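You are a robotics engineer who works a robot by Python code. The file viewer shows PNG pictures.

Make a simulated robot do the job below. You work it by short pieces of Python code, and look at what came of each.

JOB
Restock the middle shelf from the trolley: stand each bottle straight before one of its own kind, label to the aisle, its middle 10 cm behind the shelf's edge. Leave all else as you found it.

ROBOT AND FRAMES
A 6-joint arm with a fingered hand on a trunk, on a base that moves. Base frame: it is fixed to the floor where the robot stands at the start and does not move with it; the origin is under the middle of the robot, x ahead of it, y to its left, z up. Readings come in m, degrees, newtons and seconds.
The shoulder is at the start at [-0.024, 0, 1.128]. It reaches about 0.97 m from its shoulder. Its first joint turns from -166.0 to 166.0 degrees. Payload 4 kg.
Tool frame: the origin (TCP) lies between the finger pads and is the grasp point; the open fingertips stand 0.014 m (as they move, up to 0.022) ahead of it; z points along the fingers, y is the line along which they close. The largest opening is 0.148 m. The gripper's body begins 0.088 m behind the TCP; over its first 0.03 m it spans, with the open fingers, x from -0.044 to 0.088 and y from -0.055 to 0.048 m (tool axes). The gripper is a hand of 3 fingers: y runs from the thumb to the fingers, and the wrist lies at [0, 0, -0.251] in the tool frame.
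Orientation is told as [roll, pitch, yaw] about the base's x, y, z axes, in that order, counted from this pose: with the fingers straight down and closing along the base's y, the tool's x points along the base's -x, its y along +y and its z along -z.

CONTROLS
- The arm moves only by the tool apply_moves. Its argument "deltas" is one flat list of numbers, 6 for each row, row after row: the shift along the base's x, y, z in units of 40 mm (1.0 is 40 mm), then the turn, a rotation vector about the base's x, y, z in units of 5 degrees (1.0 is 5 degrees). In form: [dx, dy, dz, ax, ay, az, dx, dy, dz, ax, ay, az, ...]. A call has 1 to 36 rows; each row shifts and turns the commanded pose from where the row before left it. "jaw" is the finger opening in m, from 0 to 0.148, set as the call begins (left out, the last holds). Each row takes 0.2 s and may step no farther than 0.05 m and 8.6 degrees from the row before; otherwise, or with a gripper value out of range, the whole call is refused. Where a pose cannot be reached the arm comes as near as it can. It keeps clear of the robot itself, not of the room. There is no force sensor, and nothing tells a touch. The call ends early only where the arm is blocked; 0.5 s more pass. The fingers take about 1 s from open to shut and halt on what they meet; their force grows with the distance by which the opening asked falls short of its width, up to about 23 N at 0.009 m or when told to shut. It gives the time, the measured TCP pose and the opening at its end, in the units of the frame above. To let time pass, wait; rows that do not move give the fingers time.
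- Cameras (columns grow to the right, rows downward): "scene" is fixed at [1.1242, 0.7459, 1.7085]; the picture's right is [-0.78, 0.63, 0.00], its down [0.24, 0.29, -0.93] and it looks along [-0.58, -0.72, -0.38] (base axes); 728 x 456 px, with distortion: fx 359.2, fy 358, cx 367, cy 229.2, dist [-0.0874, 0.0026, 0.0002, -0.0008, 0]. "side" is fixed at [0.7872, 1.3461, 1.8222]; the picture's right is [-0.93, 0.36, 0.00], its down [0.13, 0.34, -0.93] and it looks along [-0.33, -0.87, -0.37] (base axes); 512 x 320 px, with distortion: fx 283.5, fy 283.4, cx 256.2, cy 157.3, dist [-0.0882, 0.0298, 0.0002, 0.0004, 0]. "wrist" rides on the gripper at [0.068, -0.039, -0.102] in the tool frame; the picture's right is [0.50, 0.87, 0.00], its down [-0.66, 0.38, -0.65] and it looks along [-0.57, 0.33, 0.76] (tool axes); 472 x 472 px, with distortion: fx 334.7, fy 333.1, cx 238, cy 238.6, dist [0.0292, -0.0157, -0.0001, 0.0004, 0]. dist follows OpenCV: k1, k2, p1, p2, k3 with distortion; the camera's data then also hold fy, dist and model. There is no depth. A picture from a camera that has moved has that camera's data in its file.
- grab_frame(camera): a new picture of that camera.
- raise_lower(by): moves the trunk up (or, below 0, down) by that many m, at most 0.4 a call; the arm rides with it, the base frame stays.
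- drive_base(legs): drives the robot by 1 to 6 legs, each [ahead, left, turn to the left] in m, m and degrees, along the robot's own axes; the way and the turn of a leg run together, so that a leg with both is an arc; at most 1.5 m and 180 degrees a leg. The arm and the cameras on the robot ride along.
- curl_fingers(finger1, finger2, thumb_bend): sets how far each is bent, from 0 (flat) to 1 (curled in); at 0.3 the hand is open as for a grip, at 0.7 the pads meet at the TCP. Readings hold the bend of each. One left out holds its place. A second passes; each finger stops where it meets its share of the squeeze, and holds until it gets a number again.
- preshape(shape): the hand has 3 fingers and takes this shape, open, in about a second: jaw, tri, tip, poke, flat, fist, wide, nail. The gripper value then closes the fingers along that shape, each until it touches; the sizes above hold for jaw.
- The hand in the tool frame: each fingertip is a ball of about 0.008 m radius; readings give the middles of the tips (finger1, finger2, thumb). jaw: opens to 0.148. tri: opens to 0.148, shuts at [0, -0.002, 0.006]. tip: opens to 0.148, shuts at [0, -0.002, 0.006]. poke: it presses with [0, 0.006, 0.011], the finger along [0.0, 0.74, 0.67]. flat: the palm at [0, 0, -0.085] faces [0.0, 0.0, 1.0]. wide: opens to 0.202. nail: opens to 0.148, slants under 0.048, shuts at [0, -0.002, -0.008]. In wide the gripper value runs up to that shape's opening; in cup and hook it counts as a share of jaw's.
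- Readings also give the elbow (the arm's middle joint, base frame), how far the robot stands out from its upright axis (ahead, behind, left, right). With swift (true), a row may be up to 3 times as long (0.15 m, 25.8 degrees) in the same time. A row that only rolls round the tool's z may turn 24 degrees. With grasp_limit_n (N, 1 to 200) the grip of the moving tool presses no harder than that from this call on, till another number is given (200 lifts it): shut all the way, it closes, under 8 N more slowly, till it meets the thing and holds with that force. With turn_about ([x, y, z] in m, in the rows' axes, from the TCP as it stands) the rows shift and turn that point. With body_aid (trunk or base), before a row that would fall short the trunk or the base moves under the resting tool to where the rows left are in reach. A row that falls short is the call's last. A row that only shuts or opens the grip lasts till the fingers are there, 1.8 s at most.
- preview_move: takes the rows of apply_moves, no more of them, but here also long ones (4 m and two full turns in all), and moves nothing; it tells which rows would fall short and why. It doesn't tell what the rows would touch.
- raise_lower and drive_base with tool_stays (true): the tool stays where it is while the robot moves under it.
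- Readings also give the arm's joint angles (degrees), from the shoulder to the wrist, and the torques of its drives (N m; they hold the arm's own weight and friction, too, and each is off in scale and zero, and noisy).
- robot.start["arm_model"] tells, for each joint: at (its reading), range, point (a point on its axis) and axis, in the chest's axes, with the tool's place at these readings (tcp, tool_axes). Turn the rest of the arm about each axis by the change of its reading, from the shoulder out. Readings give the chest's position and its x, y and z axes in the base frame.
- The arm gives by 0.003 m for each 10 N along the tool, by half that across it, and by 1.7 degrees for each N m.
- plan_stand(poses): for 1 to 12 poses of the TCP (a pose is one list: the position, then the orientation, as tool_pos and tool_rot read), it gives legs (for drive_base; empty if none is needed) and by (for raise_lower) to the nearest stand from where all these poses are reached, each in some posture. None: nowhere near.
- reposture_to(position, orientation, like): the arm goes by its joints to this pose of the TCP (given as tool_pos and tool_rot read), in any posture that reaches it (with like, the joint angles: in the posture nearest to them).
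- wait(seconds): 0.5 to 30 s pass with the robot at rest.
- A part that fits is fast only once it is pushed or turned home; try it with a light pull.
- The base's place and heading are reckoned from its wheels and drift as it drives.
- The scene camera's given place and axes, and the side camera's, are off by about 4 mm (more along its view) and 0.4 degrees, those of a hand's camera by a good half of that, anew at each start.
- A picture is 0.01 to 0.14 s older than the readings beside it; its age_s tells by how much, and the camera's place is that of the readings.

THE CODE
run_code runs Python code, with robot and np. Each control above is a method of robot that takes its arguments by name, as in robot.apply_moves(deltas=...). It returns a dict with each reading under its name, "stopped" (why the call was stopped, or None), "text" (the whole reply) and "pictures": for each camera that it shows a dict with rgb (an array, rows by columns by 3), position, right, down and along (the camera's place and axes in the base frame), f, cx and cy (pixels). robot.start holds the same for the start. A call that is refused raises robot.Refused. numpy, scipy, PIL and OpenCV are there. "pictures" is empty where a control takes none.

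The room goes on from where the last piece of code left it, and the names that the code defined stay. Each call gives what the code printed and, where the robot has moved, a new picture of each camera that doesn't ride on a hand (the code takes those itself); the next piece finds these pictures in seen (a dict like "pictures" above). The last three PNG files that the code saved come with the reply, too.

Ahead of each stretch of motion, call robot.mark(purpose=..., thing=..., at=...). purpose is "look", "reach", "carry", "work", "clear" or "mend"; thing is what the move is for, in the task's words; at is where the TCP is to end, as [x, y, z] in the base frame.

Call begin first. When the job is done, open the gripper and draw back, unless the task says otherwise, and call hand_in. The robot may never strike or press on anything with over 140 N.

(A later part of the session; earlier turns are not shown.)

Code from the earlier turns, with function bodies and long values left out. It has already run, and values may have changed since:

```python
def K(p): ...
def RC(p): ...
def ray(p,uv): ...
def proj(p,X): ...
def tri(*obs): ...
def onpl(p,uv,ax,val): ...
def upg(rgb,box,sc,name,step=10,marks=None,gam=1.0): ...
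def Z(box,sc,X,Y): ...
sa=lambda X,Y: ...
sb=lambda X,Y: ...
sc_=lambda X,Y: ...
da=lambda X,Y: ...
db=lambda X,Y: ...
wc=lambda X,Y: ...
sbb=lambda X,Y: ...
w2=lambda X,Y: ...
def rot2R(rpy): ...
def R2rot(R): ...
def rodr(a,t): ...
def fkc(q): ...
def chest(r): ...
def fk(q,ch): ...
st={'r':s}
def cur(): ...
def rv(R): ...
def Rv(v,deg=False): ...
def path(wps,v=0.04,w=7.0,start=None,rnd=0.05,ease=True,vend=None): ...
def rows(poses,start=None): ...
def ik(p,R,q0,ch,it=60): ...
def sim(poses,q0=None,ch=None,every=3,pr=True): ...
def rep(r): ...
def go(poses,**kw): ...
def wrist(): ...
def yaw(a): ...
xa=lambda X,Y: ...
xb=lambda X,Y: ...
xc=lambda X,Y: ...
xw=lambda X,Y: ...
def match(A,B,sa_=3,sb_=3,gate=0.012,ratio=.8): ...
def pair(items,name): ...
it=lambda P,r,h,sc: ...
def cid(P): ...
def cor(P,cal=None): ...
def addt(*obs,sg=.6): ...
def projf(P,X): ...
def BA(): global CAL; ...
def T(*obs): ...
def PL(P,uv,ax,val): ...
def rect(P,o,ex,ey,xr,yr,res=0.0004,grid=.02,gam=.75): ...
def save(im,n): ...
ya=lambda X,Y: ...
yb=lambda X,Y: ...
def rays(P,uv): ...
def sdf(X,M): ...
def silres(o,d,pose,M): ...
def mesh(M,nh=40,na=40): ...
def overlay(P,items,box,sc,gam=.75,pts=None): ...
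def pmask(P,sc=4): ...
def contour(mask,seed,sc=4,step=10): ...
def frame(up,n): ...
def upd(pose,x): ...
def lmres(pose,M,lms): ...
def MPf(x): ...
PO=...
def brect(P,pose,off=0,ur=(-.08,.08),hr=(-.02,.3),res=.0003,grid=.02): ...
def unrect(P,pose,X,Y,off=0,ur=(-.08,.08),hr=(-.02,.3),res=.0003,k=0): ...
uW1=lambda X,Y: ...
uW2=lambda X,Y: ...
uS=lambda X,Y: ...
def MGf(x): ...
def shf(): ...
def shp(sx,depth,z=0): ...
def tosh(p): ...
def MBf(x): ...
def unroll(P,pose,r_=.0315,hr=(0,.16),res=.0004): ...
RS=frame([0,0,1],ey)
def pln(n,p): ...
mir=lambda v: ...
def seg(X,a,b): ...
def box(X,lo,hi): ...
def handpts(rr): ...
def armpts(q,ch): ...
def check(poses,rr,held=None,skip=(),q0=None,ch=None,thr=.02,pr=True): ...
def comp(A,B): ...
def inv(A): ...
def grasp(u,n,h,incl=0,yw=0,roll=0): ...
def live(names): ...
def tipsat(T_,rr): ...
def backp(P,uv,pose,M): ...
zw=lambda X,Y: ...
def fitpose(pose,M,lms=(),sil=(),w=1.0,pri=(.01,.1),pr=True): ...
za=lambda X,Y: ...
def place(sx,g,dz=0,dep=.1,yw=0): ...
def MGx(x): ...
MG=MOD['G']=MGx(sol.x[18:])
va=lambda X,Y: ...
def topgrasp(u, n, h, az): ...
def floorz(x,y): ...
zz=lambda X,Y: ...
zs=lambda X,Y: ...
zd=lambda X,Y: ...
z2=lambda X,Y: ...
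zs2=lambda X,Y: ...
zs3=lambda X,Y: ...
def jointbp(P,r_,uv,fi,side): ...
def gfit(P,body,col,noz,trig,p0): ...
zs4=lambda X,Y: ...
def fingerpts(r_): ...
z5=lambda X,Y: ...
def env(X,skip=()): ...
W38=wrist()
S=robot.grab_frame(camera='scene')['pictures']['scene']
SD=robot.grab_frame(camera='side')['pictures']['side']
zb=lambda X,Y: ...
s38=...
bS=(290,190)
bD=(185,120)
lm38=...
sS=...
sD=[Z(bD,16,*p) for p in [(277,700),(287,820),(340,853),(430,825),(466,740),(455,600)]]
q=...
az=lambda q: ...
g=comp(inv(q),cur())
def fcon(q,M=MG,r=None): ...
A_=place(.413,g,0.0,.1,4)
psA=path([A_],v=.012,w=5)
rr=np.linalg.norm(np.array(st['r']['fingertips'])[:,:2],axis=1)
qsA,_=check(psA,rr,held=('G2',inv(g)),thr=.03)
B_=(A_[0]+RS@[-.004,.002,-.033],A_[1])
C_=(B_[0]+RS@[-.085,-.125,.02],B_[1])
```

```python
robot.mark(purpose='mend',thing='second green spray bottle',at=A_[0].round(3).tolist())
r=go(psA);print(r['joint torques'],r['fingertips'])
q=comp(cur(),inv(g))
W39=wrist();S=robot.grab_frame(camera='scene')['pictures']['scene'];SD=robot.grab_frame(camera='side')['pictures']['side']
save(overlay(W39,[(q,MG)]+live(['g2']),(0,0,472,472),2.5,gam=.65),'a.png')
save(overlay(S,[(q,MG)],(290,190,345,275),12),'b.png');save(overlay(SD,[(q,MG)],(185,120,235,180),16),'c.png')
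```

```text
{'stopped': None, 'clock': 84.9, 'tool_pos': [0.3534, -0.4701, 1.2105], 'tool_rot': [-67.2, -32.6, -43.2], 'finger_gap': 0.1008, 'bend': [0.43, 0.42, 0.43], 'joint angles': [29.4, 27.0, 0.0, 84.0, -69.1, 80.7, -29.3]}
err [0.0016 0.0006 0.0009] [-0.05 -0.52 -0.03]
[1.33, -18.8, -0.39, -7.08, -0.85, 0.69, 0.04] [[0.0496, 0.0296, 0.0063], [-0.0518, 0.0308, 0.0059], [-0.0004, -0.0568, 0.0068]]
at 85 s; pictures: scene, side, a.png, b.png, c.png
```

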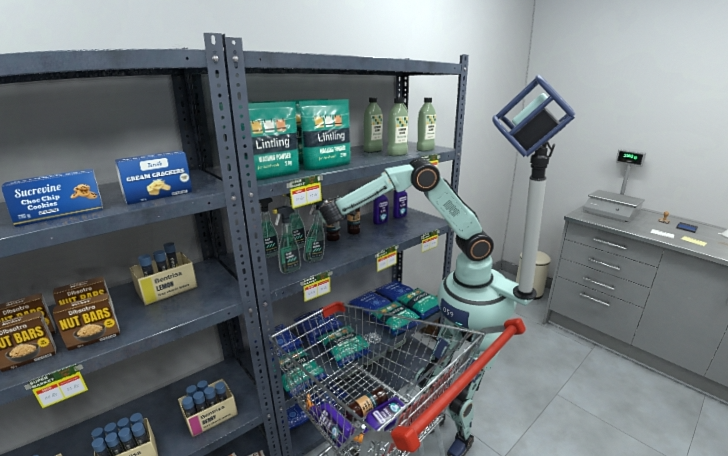

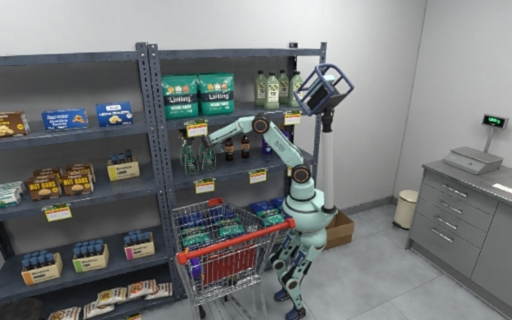

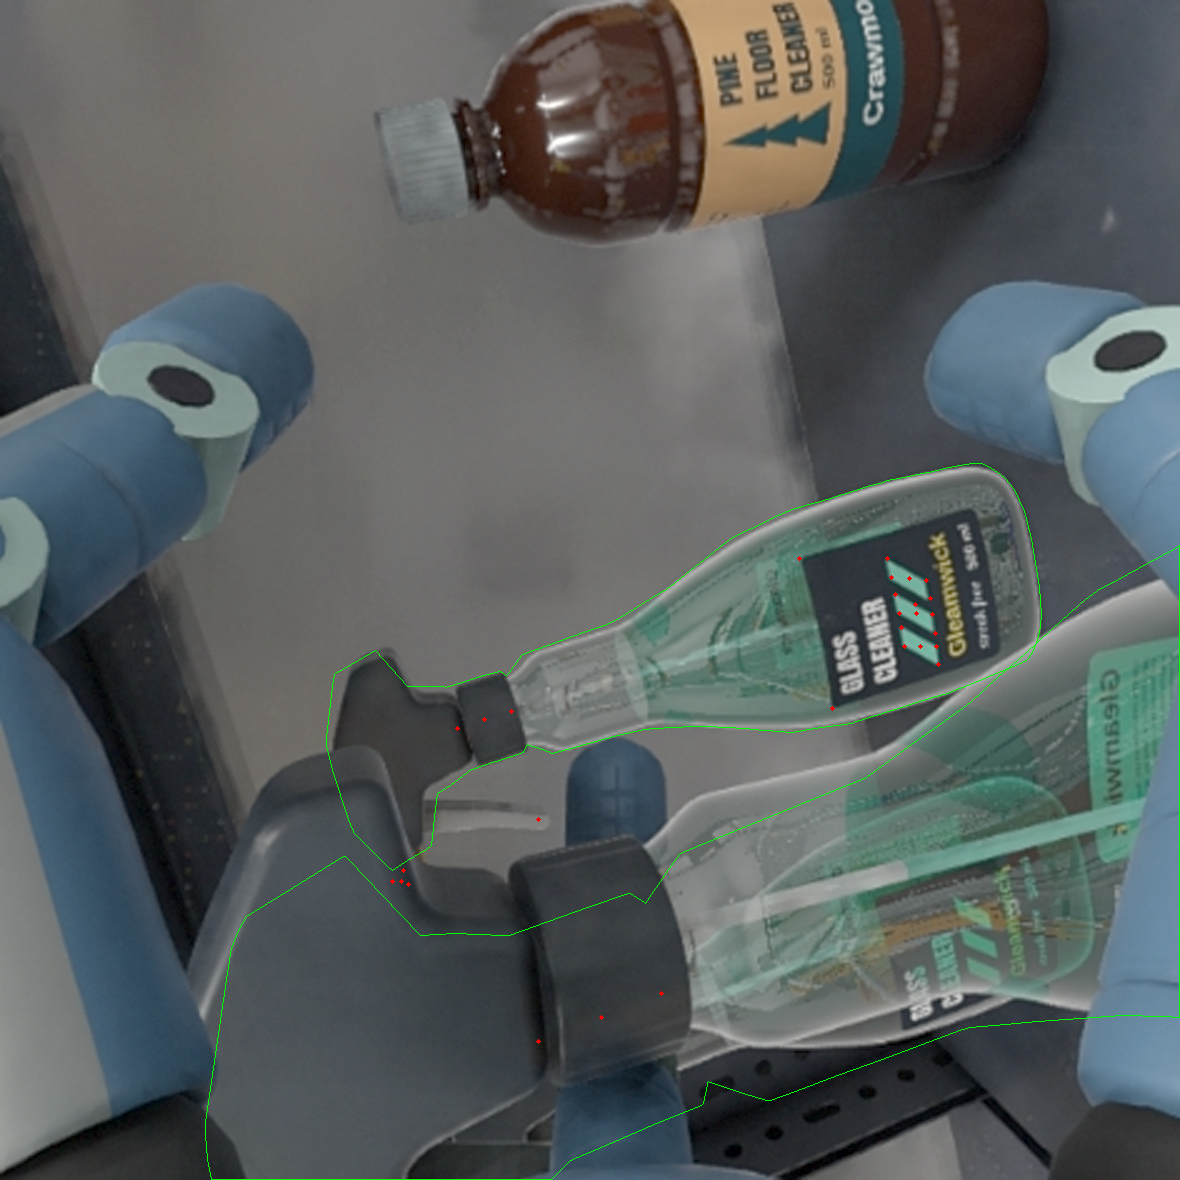

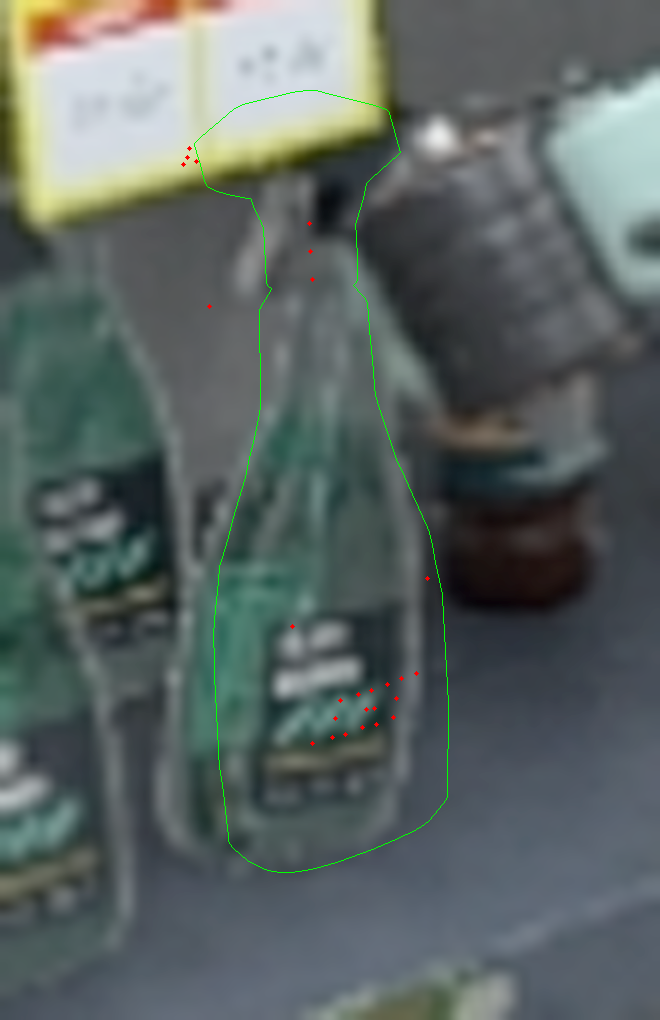

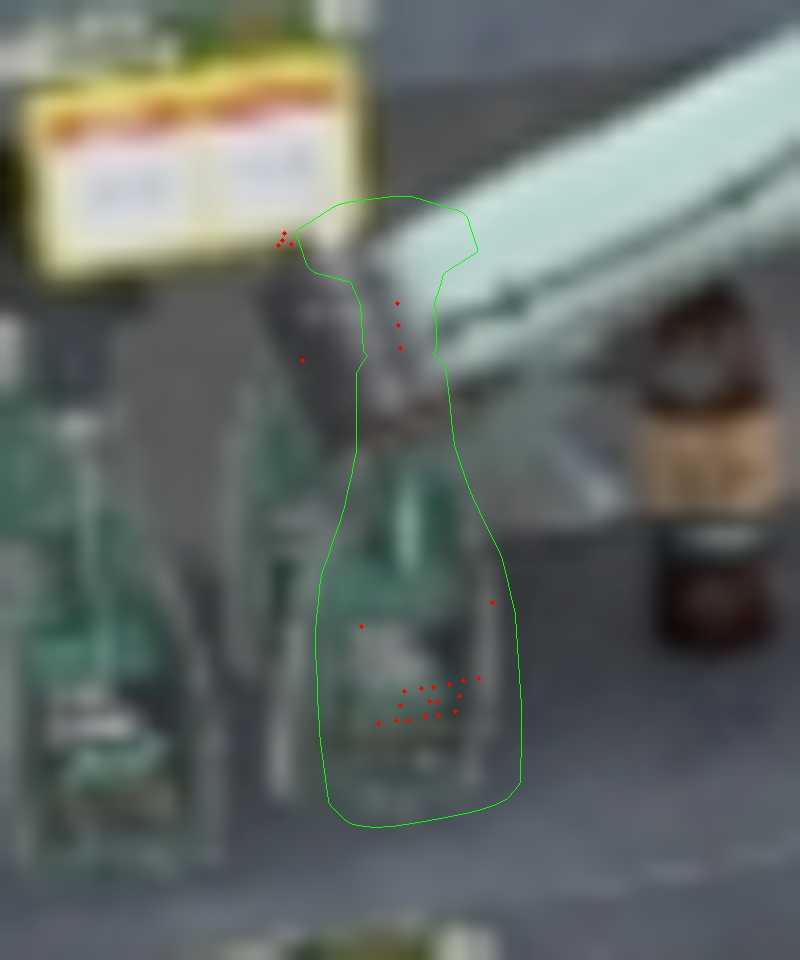

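```python
s39=[zw(*p) for p in [(662,833),(700,798),(760,785),(820,772),(870,758),(930,715),(1000,665),(1080,617),(1150,583),(720,1032),(770,1047),(840,1040),(900,1020),(1000,993),(1085,1008),(518,860),(580,847),(635,838),(565,1085),(620,1072),(680,1058)]]
lm39=[('trig',S,Z(bS,12,245,280)),('s2',S,Z(bS,12,325,715))]
sS=[Z(bS,12,*p) for p in [(192,600),(167,700),(157,800),(175,855),(240,872),(330,858),(392,825),(412,720),(420,620),(412,520),(240,490)]]
sD=[Z(bD,16,*p) for p in [(290,630),(273,720),(270,790),(380,812),(478,780),(495,680),(497,590)]]
q=(comp(cur(),inv(g))[0]+[.015,-.01,0],Rv([0,-5,-10],True)@RS)
for k in range(3):
    q=fitpose(q,MG,lms=lm39,sil=[(W39,s39,1.),(S,sS,.3),(SD,sD,.15)],w=.3,pri=(.05,1),pr=k==2)
print(q[0].round(4),tosh(q[0]),q[1][:,2].round(3),az(q))
save(overlay(W39,[(q,MG)],(0,0,472,472),2.0,gam=.65),'a.png')
save(overlay(S,[(q,MG)],(290,190,345,275),10),'b.png');save(overlay(SD,[(q,MG)],(185,120,235,180),13),'c.png')
p39=q;g=comp(inv(q),cur());print(g);fcon(q)
V=mesh(MG,20,16).reshape(-1,3)@q[1].T+q[0];print(V[V[:,2].argmin()],tosh(V[V[:,2].argmin()]))
```

```text
shift [-0. -0. -0.] turn [-0. -0. -0.] rms 0.69
[ 0.4389 -0.4747  1.0114] [0.4352 0.1124 0.0024] [-0.153  0.072  0.986] 91.0
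(array([0.0541, 0.0091, 0.2097]), array([[ 0.6722, -0.5004,  0.5457],
       [-0.6261,  0.0091,  0.7797],
       [-0.3951, -0.8658, -0.3072]]))
f1 [-0.028  0.016 -0.085] [-0.019 -0.04   0.233] 0.0192
f1 [-0.033  0.019 -0.076] [-0.019 -0.03   0.23 ] 0.0107
f1 [-0.038  0.022 -0.067] [-0.019 -0.019  0.226] 0.0028
f1 [-0.043  0.025 -0.059] [-0.019 -0.009  0.223] -0.0029
f1 [-0.049  0.028 -0.05 ] [-0.02   0.001  0.22 ] -0.0048
f1 [-0.054  0.031 -0.041] [-0.02   0.011  0.217] -0.0018
f1 [-0.054  0.031 -0.031] [-0.015  0.019  0.214] -0.0007
f1 [-0.054  0.031 -0.022] [-0.01   0.026  0.211] 0.0035
f1 [-0.054  0.031 -0.012] [-0.005  0.034  0.208] 0.0121
f1 [-0.053  0.031 -0.003] [0.002 0.041 0.205] 0.0172
f1 [-0.052  0.03   0.007] [0.008 0.048 0.202] 0.0231
palm [-0.031  0.018 -0.1  ] [-0.03  -0.049  0.237] 0.0278
palm [-0.036  0.    -0.1  ] [-0.025 -0.046  0.255] 0.023
palm [-0.031 -0.018 -0.1  ] [-0.012 -0.05   0.268] 0.0233
[ 0.4037 -0.4663  1.0053] [ 0.4004  0.1028 -0.0037]
at 85 s; pictures: a.png, b.png, c.png
```

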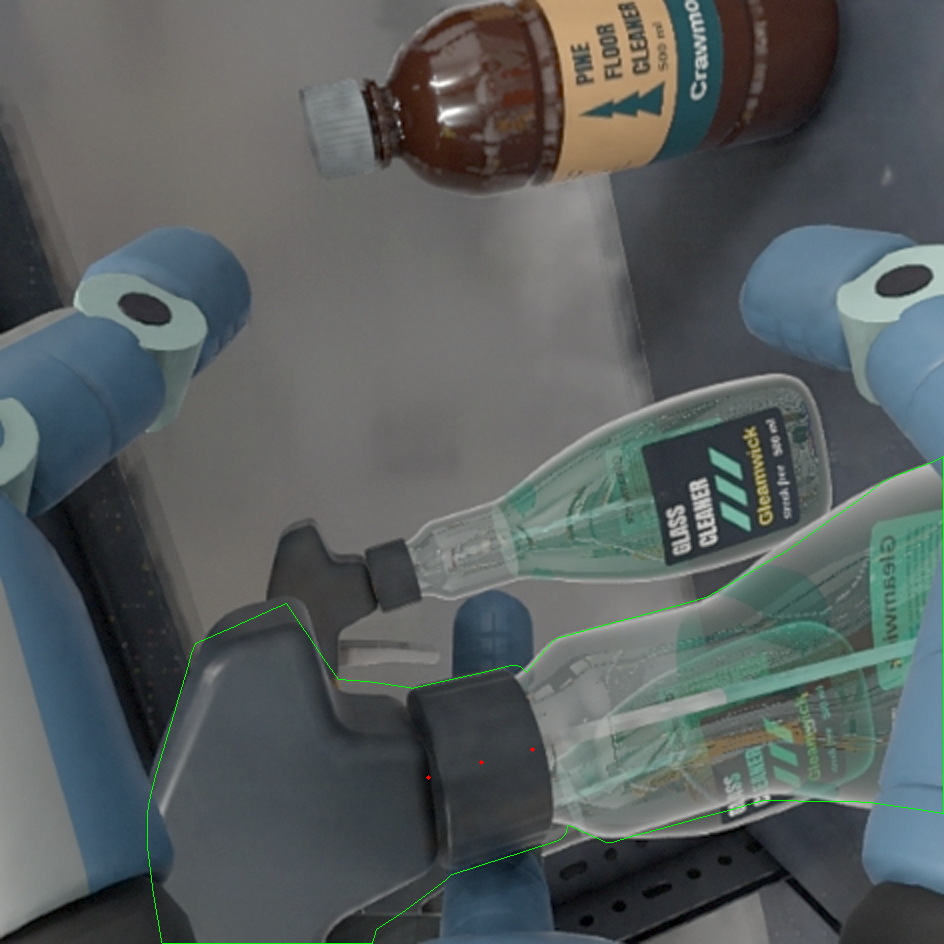

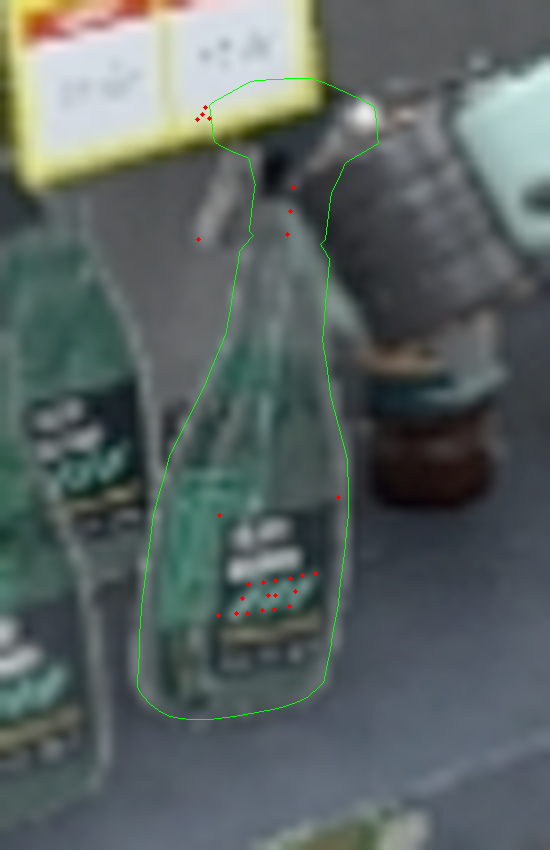

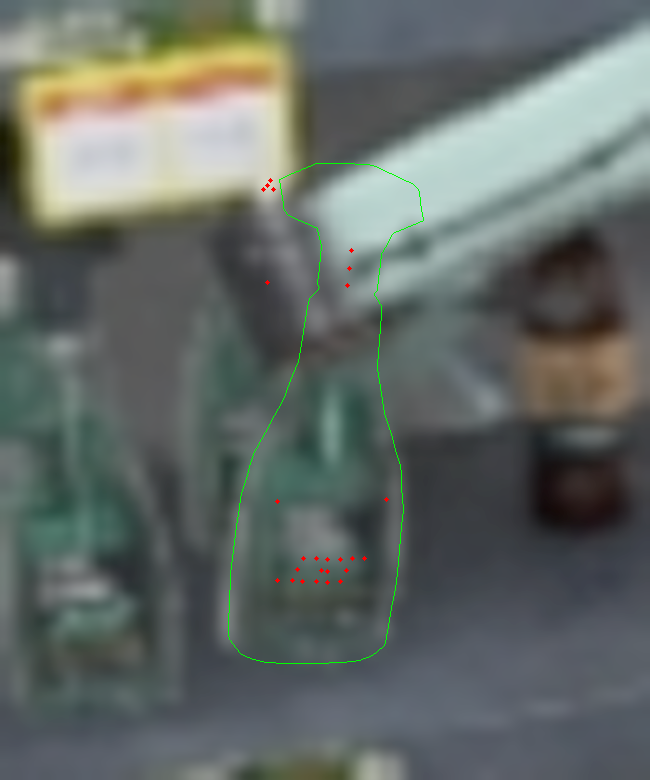

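```python
p,R=cur()
tg=p+[-.026,-.002,.012]
robot.mark(purpose='mend',thing='second green spray bottle',at=tg.round(3).tolist())
ps=path([(p+[-.001,0,.012],R),(tg,R)],v=.006,rnd=.004)
check(ps,.058,held=('G2',inv(g)),thr=.03)
r=go(ps);print(r['joint torques'],r['fingertips'])
q=comp(cur(),inv(g))
W40=wrist();S=robot.grab_frame(camera='scene')['pictures']['scene'];SD=robot.grab_frame(camera='side')['pictures']['side']
save(overlay(W40,[(q,MG)]+live(['g2']),(0,0,472,472),2.5,gam=.65),'a.png')
save(overlay(S,[(q,MG)],(290,190,345,275),12),'b.png');save(overlay(SD,[(q,MG)],(185,120,235,180),16),'c.png')
```

```text
8 rows; ik err 0.0000 max dq [0. 1. 1. 0. 0. 1.] end q [ 31.  23.  88. -70.  79. -29.] min [ 29.  23.  83. -70.  79. -30.] max [ 31.  27.  88. -69.  81. -29.]
  held-shelf -1mm@0; flange-tag -1mm@2; palm-tag 20mm@2
{'stopped': None, 'clock': 86.8, 'tool_pos': [0.3274, -0.4724, 1.2212], 'tool_rot': [-67.7, -32.1, -42.7], 'finger_gap': 0.101, 'bend': [0.43, 0.41, 0.43], 'joint angles': [31.1, 23.6, 0.0, 88.4, -70.2, 79.2, -29.4]}
err [ 0.     -0.0003 -0.0013] [0.03 0.65 0.23]
[1.53, -21.07, -0.43, -9.5, -1.73, 0.94, 0.34] [[0.0496, 0.0296, 0.0063], [-0.0526, 0.0294, 0.0064], [-0.0004, -0.0568, 0.0068]]
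at 87 s; pictures: scene, side, a.png, b.png, c.png
```

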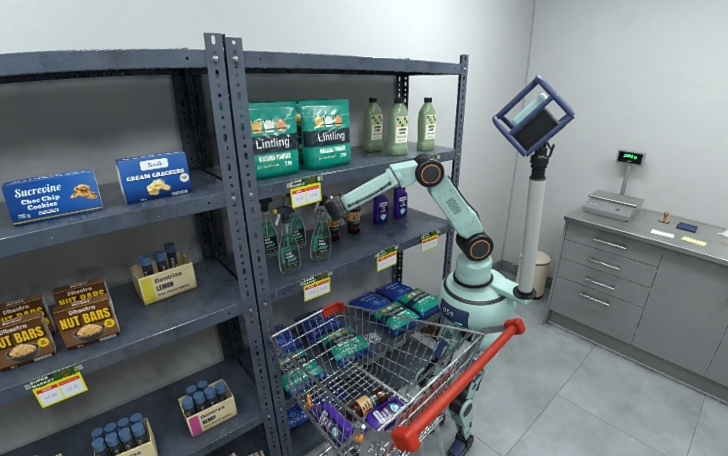

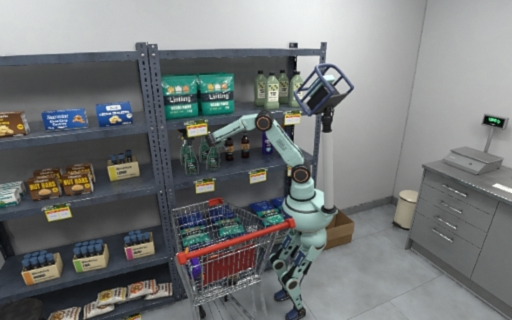

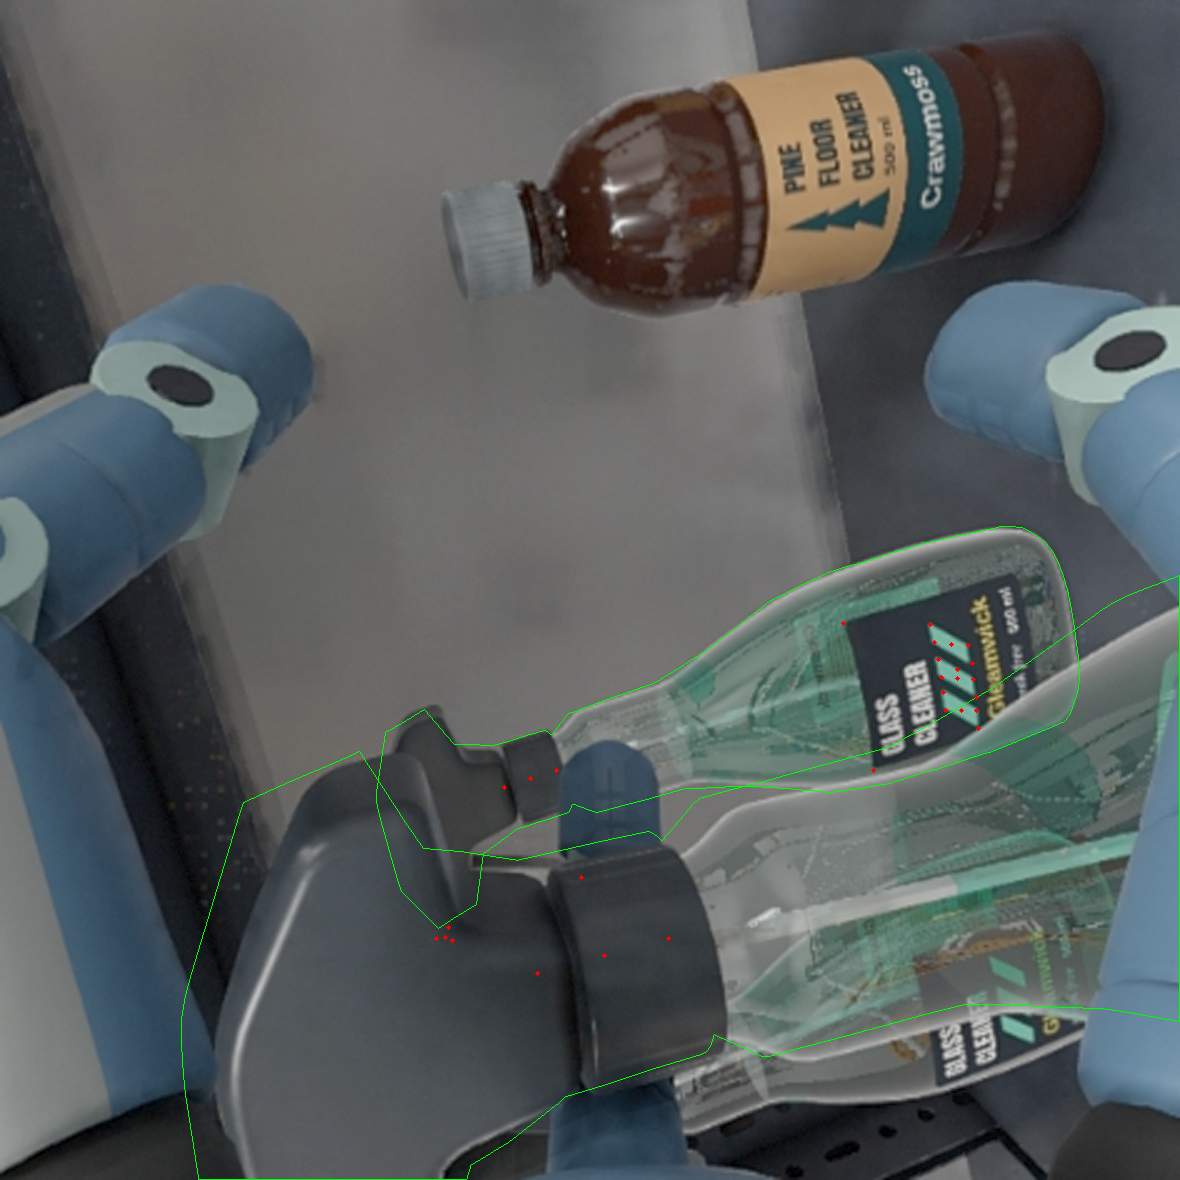

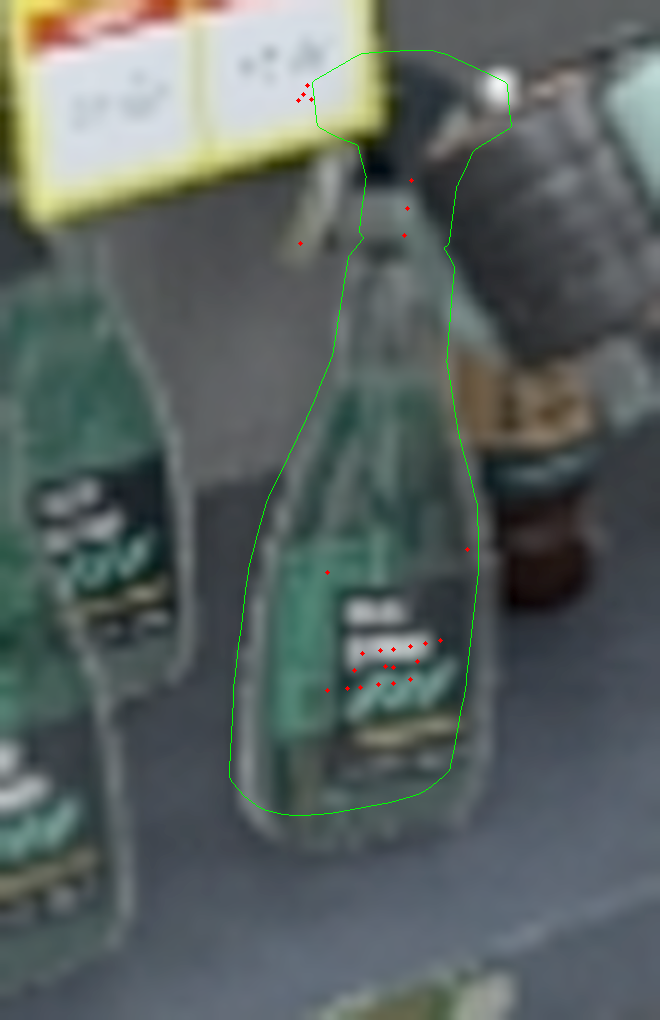

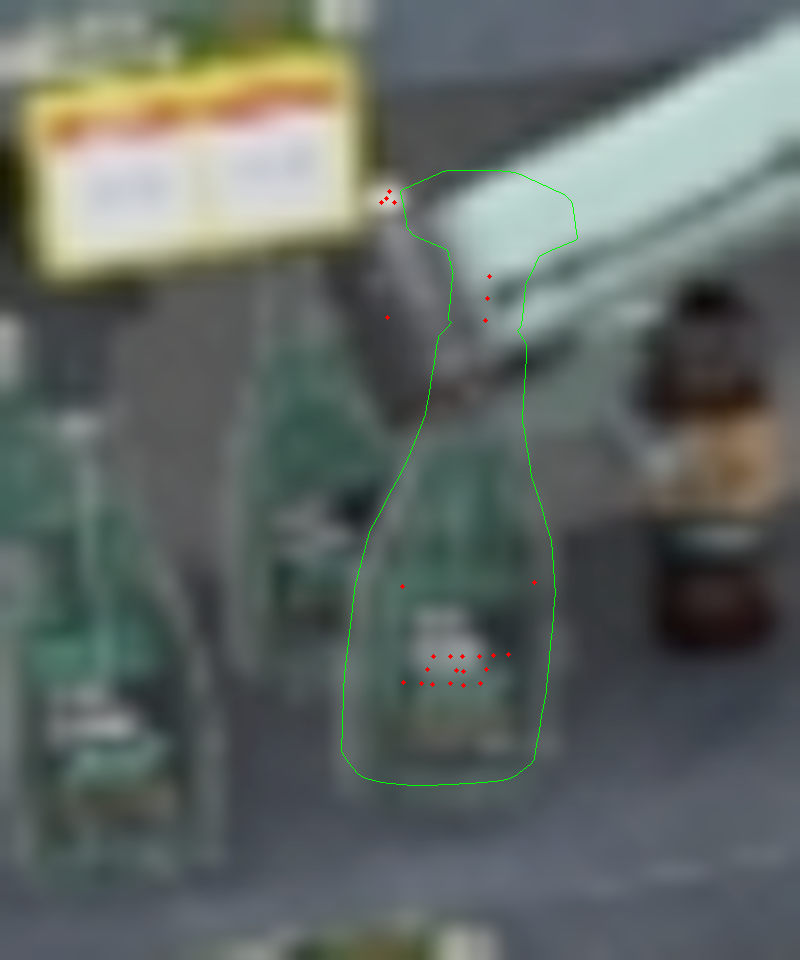

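```python
s40=[zw(*p) for p in [(695,845),(730,812),(790,797),(850,784),(900,768),(960,737),(1020,697),(1100,648),(1170,610),(760,1050),(810,1056),(870,1045),(930,1023),(1000,1011),(1080,1020),(560,870),(615,856),(668,848),(600,1090),(660,1076),(718,1060)]]
lm40=[('trig',S,Z(bS,12,297,250)),('s2',S,Z(bS,12,400,695))]
sS=[Z(bS,12,*p) for p in [(270,505),(245,600),(238,700),(240,800),(290,850),(380,845),(470,820),(494,720),(493,600)]]
sD=[Z(bD,16,*p) for p in [(352,600),(338,690),(340,770),(440,812),(555,760),(560,650)]]
q=(q[0]+[-.005,.005,-.005],Rv([0,-5,0],True)@RS)
for k in range(3):
    q=fitpose(q,MG,lms=lm40,sil=[(W40,s40,1.),(S,sS,.3),(SD,sD,.15)],w=.3,pri=(.05,1),pr=k==2)
print(q[0].round(4),tosh(q[0]),q[1][:,2].round(3),az(q))
save(overlay(W40,[(q,MG)],(0,0,472,472),2.0,gam=.65),'a.png')
save(overlay(S,[(q,MG)],(290,190,345,275),10),'b.png');save(overlay(SD,[(q,MG)],(185,120,235,180),13),'c.png')
p40=q;g=comp(inv(q),cur());print(g);fcon(q)
V=mesh(MG,20,16).reshape(-1,3)@q[1].T+q[0];print(V[V[:,2].argmin()],tosh(V[V[:,2].argmin()]))
```

```text
shift [-0. -0. -0.] turn [-0. -0. -0.] rms 0.72
[ 0.4089 -0.4629  1.0154] [0.4057 0.0995 0.0064] [-0.108 -0.013  0.994] 86.0
(array([0.0581, 0.011 , 0.2135]), array([[ 0.7153, -0.5335,  0.4513],
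       [-0.5189,  0.0272,  0.8544],
       [-0.4681, -0.8454, -0.2574]]))
f1 [-0.028  0.016 -0.085] [-0.009 -0.047  0.235] 0.0238
f1 [-0.033  0.019 -0.076] [-0.01  -0.036  0.232] 0.0135
f1 [-0.038  0.022 -0.067] [-0.011 -0.026  0.23 ] 0.004
f1 [-0.043  0.025 -0.059] [-0.013 -0.016  0.228] -0.0042
f1 [-0.048  0.028 -0.05 ] [-0.014 -0.006  0.225] -0.0094
f1 [-0.054  0.031 -0.041] [-0.015  0.005  0.223] -0.0085
f1 [-0.054  0.031 -0.031] [-0.011  0.013  0.22 ] -0.0073
f1 [-0.054  0.031 -0.022] [-0.007  0.021  0.218] -0.002
f1 [-0.054  0.031 -0.012] [-0.003  0.03   0.215] 0.0054
f1 [-0.053  0.031 -0.003] [0.003 0.037 0.213] 0.0129
f1 [-0.052  0.03   0.007] [0.008 0.045 0.211] 0.0211
palm [-0.036  0.    -0.1  ] [-0.013 -0.056  0.256] 0.0294
[ 0.3717 -0.4602  1.0114] [0.3686 0.0956 0.0024]
at 87 s; pictures: a.png, b.png, c.png
```

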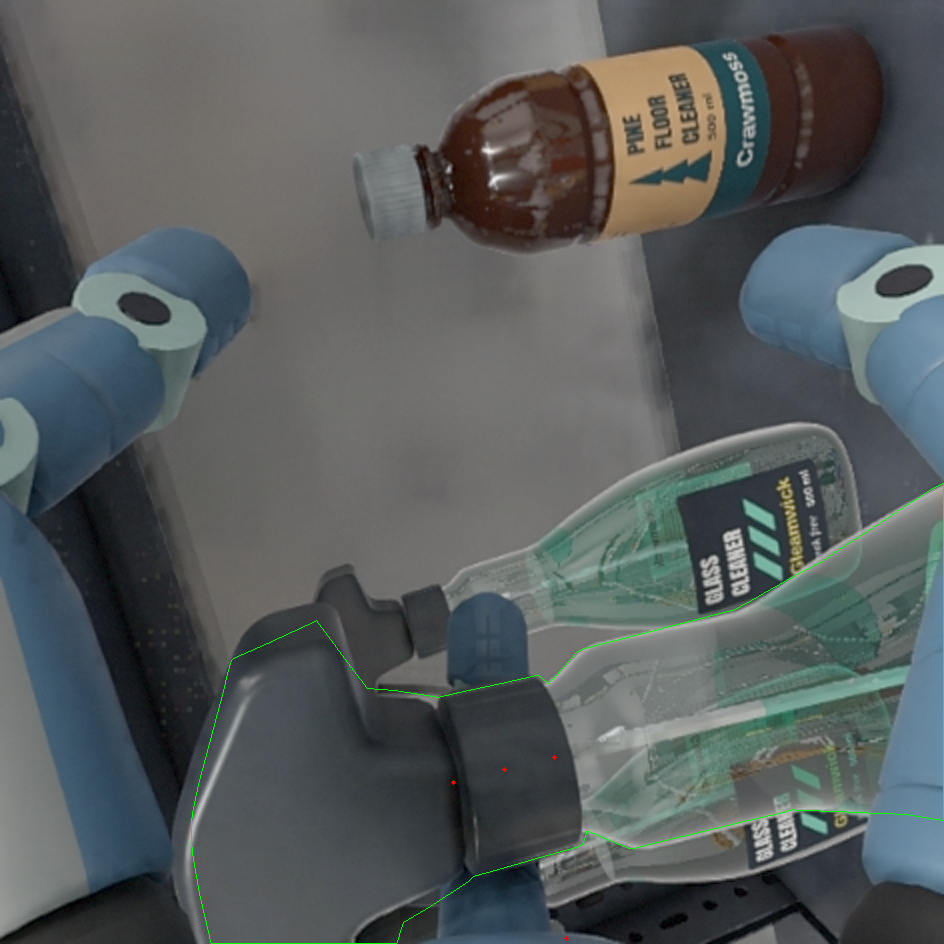

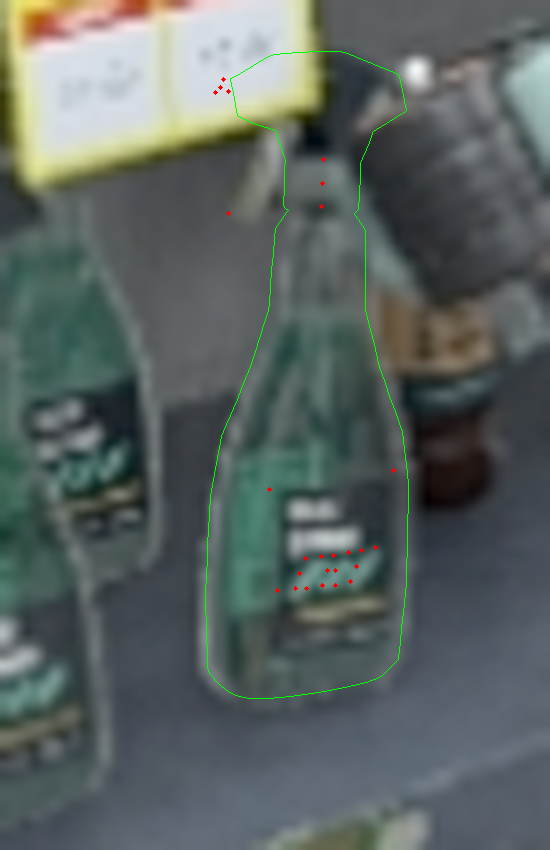

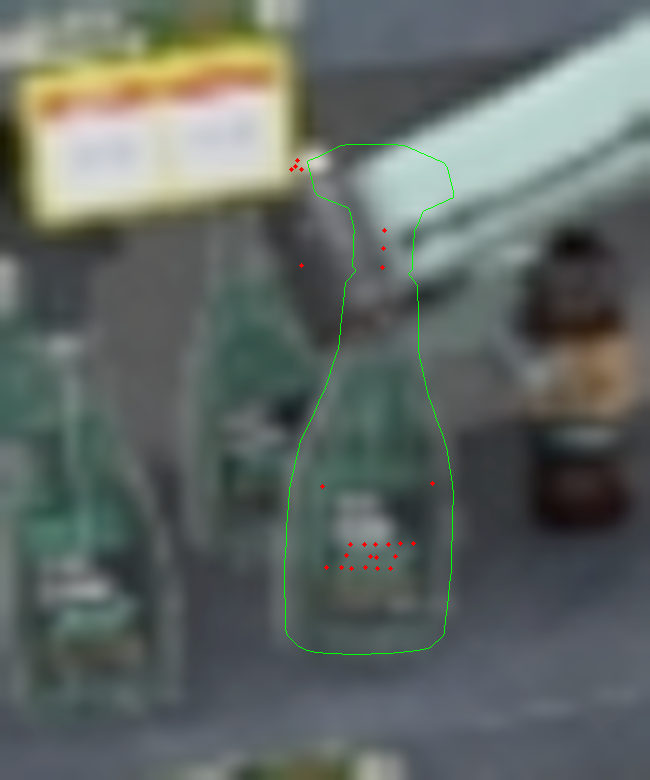

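```python
p,R=cur()
wp=[(p+[.005,0,-.004],R),(p+[.008,0,-.012],R),(p+[.029,.001,-.019],R),(p+[.032,0,-.040],R)]
ps=path(wp,v=.005,rnd=.003)
PO['G2']=(shp(.411,.099,0),Rv([0,0,-6],True)@RS)
qs,bb=check(ps,.058,skip=('G2',),thr=.03)
if min([v[0] for v in bb.values()]+[1])>.004:
    robot.mark(purpose='clear',thing='second green spray bottle',at=wp[-1][0].round(3).tolist())
    r=go(ps);print(r['joint torques'],r['fingertips'])
    q=PO['G2']
    W41=wrist();S=robot.grab_frame(camera='scene')['pictures']['scene'];SD=robot.grab_frame(camera='side')['pictures']['side']
    save(overlay(W41,[(q,MG)]+live(['g2']),(0,0,472,472),2.5,gam=.65),'a.png')
    save(overlay(S,[(q,MG)],(290,190,345,275),12),'b.png');save(overlay(SD,[(q,MG)],(185,120,235,180),16),'c.png')
```

```text
13 rows; ik err 0.0000 max dq [0. 1. 1. 0. 0. 1.] end q [ 29.  30.  84. -70.  80. -26.] min [ 29.  24.  84. -70.  79. -29.] max [ 31.  30.  88. -70.  81. -26.]
  flange-tag 13mm@0
{'stopped': None, 'clock': 89.8, 'tool_pos': [0.3592, -0.4721, 1.1837], 'tool_rot': [-67.1, -32.7, -43.2], 'finger_gap': 0.1024, 'bend': [0.43, 0.41, 0.43], 'joint angles': [29.1, 29.7, 0.0, 84.1, -69.4, 80.0, -26.4]}
err [-0.0002  0.0003  0.0025] [-0.04 -0.78 -0.18]
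[1.86, -19.21, -0.36, -6.51, -0.76, 0.67, 0.0] [[0.0496, 0.0296, 0.0063], [-0.053, 0.0313, 0.0066], [-0.0004, -0.0568, 0.0068]]
at 90 s; pictures: scene, side, a.png, b.png, c.png
```

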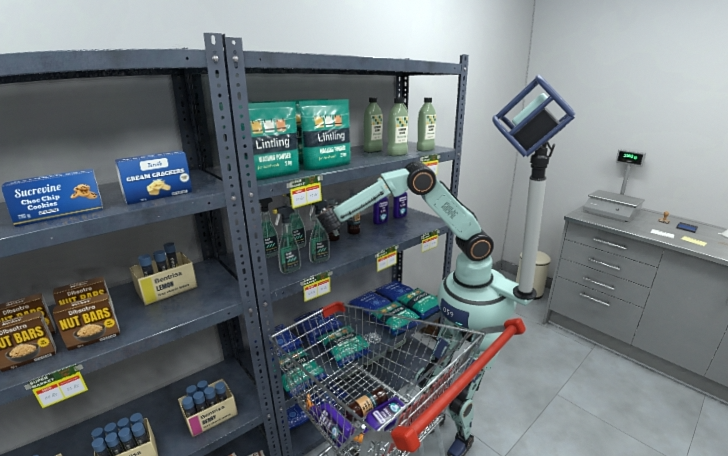

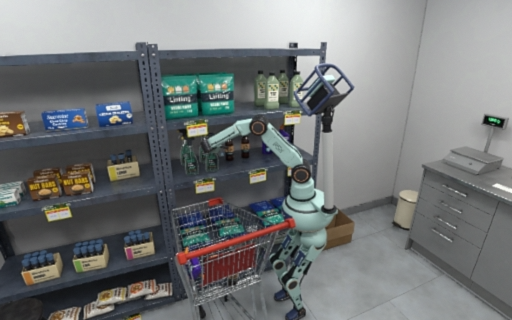

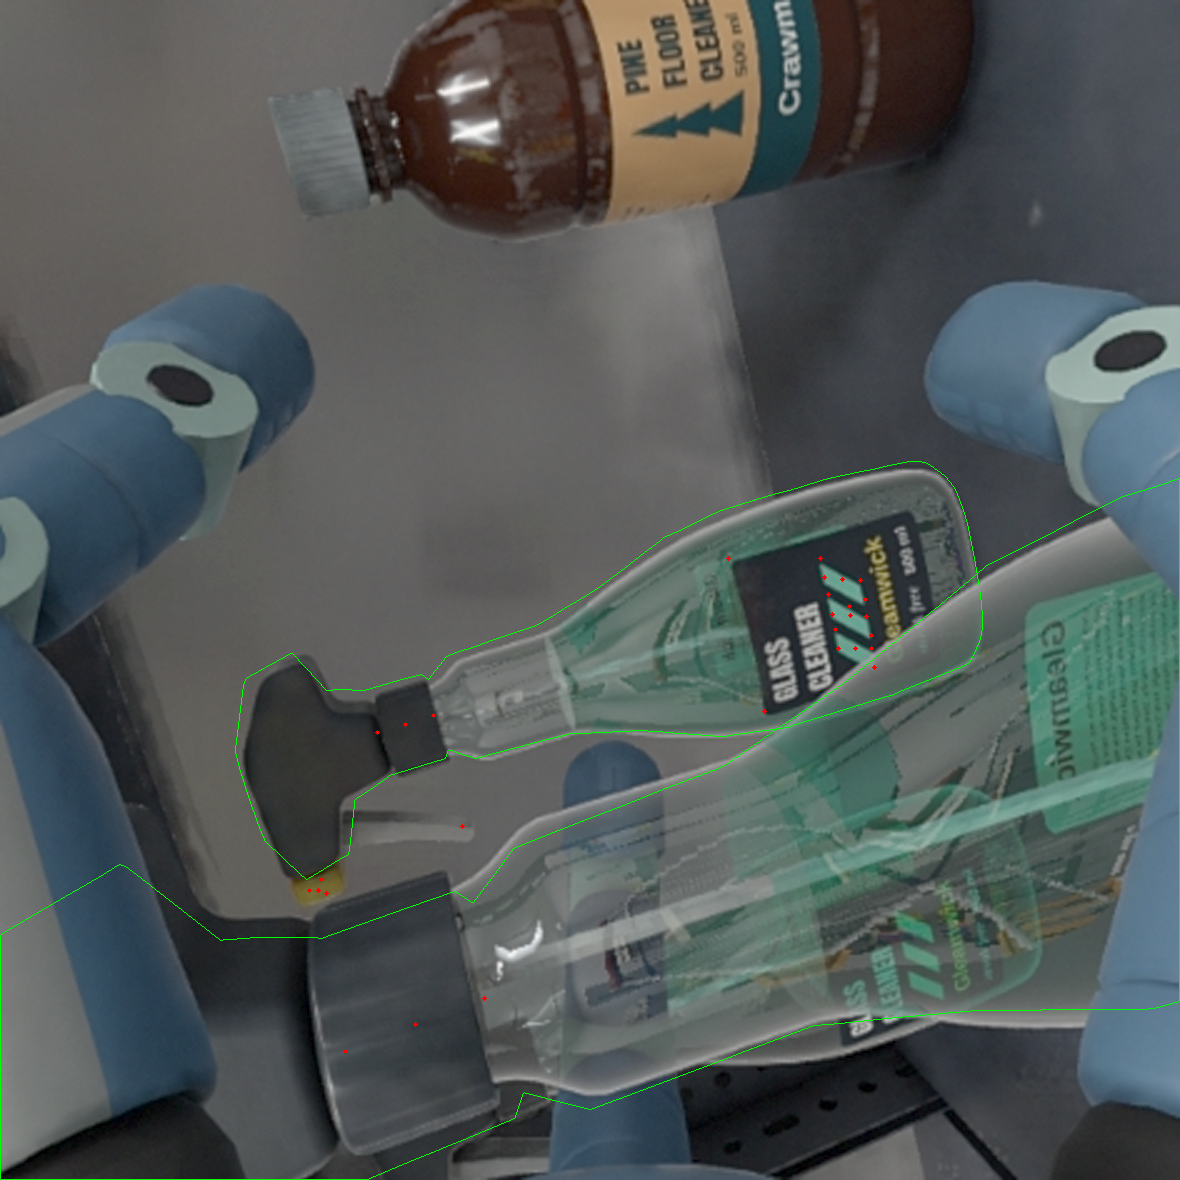

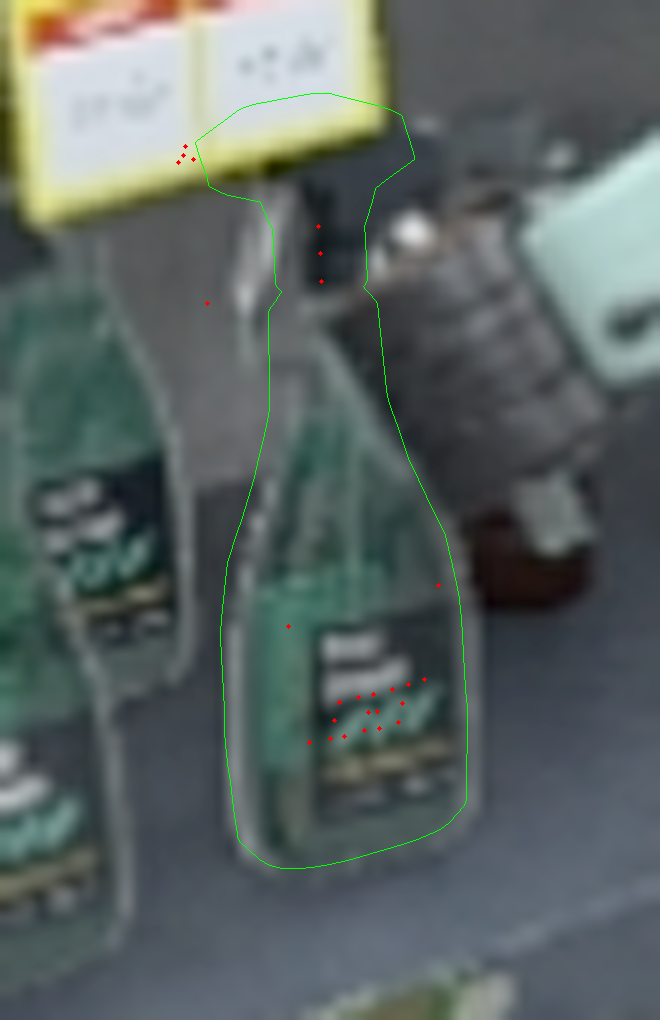

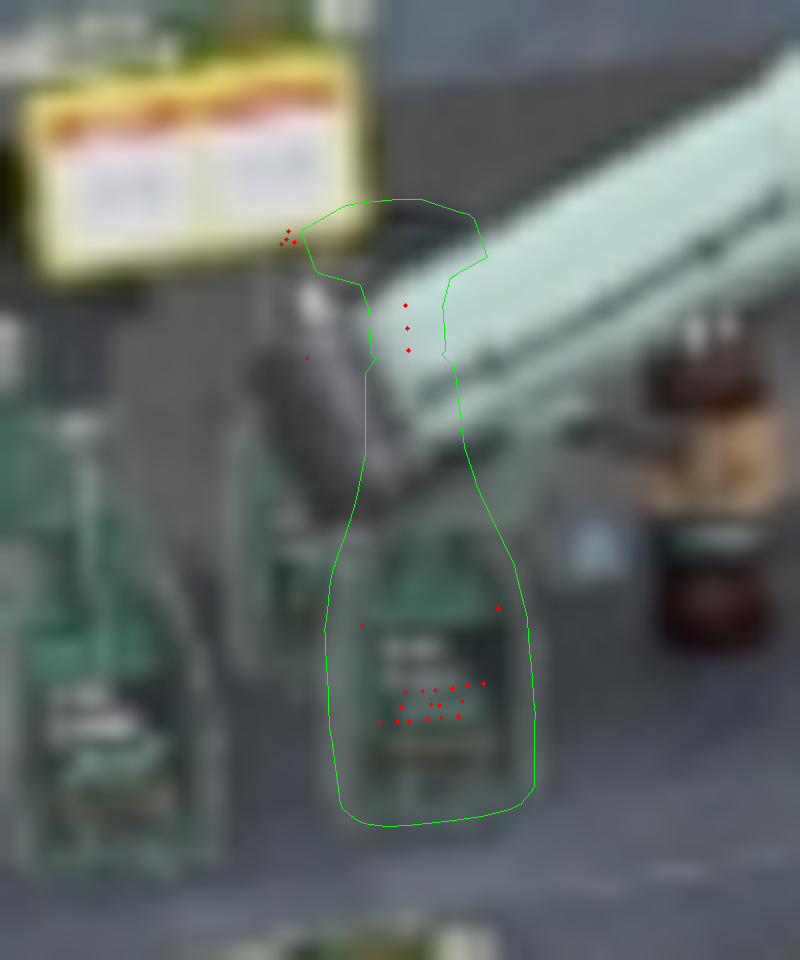

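```python
s41=[zw(*p) for p in [(490,862),(530,825),(600,803),(680,778),(740,755),(800,712),(870,655),(950,595),(1030,550),(1100,520),(550,1088),(600,1091),(670,1070),(750,1040),(830,1018),(900,1014),(1000,1026),(1075,1026),(325,903),(385,885),(440,872),(360,1153),(425,1133),(490,1111)]]
lm41=[('trig',S,Z(bS,12,245,300)),('s2',S,Z(bS,12,385,715))]
sS=[Z(bS,12,*p) for p in [(252,505),(228,600),(224,700),(232,800),(290,878),(380,865),(460,832),(482,760),(478,650),(463,560)]]
sD=[Z(bD,16,*p) for p in [(335,600),(325,690),(332,780),(440,830),(543,760),(538,650)]]
q=PO['G2']
for k in range(3):
    q=fitpose(q,MG,lms=lm41,sil=[(W41,s41,1.),(S,sS,.3),(SD,sD,.15)],w=.3,pri=(.05,1),pr=k==2)
print(q[0].round(4),tosh(q[0]),q[1][:,2].round(3),az(q))
save(overlay(W41,[(q,MG)],(0,236,472,472),2.5,gam=.55),'a.png')
upg(W41['rgb'],(130,380,330,472),6,'b.png',step=0,gam=.5)
p41=q;g=comp(inv(q),cur());print(g);fcon(q)
```

```text
shift [ 0.  0. -0.] turn [ 0. -0.  0.] rms 0.67
[ 0.4165 -0.4541  1.009 ] [0.4135 0.091  0.    ] [-0.033 -0.027  0.999] 87.3
(array([0.0508, 0.0156, 0.1769]), array([[ 0.6572, -0.6063,  0.4477],
       [-0.5306,  0.0497,  0.8462],
       [-0.5353, -0.7937, -0.2891]]))
f0 [ 0.053  0.031 -0.031] [ 0.053 -0.037  0.133] 0.0283
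f0 [ 0.053  0.03  -0.022] [ 0.057 -0.029  0.131] 0.0256
f0 [ 0.053  0.03  -0.012] [ 0.062 -0.021  0.128] 0.0243
f0 [ 0.051  0.03  -0.003] [ 0.065 -0.012  0.127] 0.0249
f0 [0.05  0.029 0.007] [ 0.069 -0.004  0.125] 0.0271
f1 [-0.028  0.016 -0.085] [-0.015 -0.041  0.204] 0.0192
f1 [-0.033  0.019 -0.076] [-0.017 -0.03   0.201] 0.009
f1 [-0.038  0.022 -0.067] [-0.018 -0.02   0.199] 0.0001
f1 [-0.043  0.025 -0.059] [-0.019 -0.01   0.197] -0.0061
f1 [-0.049  0.028 -0.05 ] [-0.021  0.001  0.195] -0.0076
f1 [-0.054  0.031 -0.041] [-0.022  0.011  0.193] -0.0032
f1 [-0.054  0.031 -0.031] [-0.018  0.02   0.19 ] -0.0005
f1 [-0.055  0.032 -0.022] [-0.014  0.028  0.187] 0.0048
f1 [-0.055  0.032 -0.012] [-0.01   0.036  0.185] 0.0115
f1 [-0.054  0.031 -0.003] [-0.005  0.044  0.182] 0.018
f1 [-0.053  0.031  0.007] [0.    0.051 0.179] 0.0254
palm [-0.036  0.    -0.1  ] [-0.018 -0.05   0.225] 0.0234
palm [-0.031 -0.018 -0.1  ] [-0.004 -0.053  0.237] 0.0252
at 90 s; pictures: a.png, b.png
```

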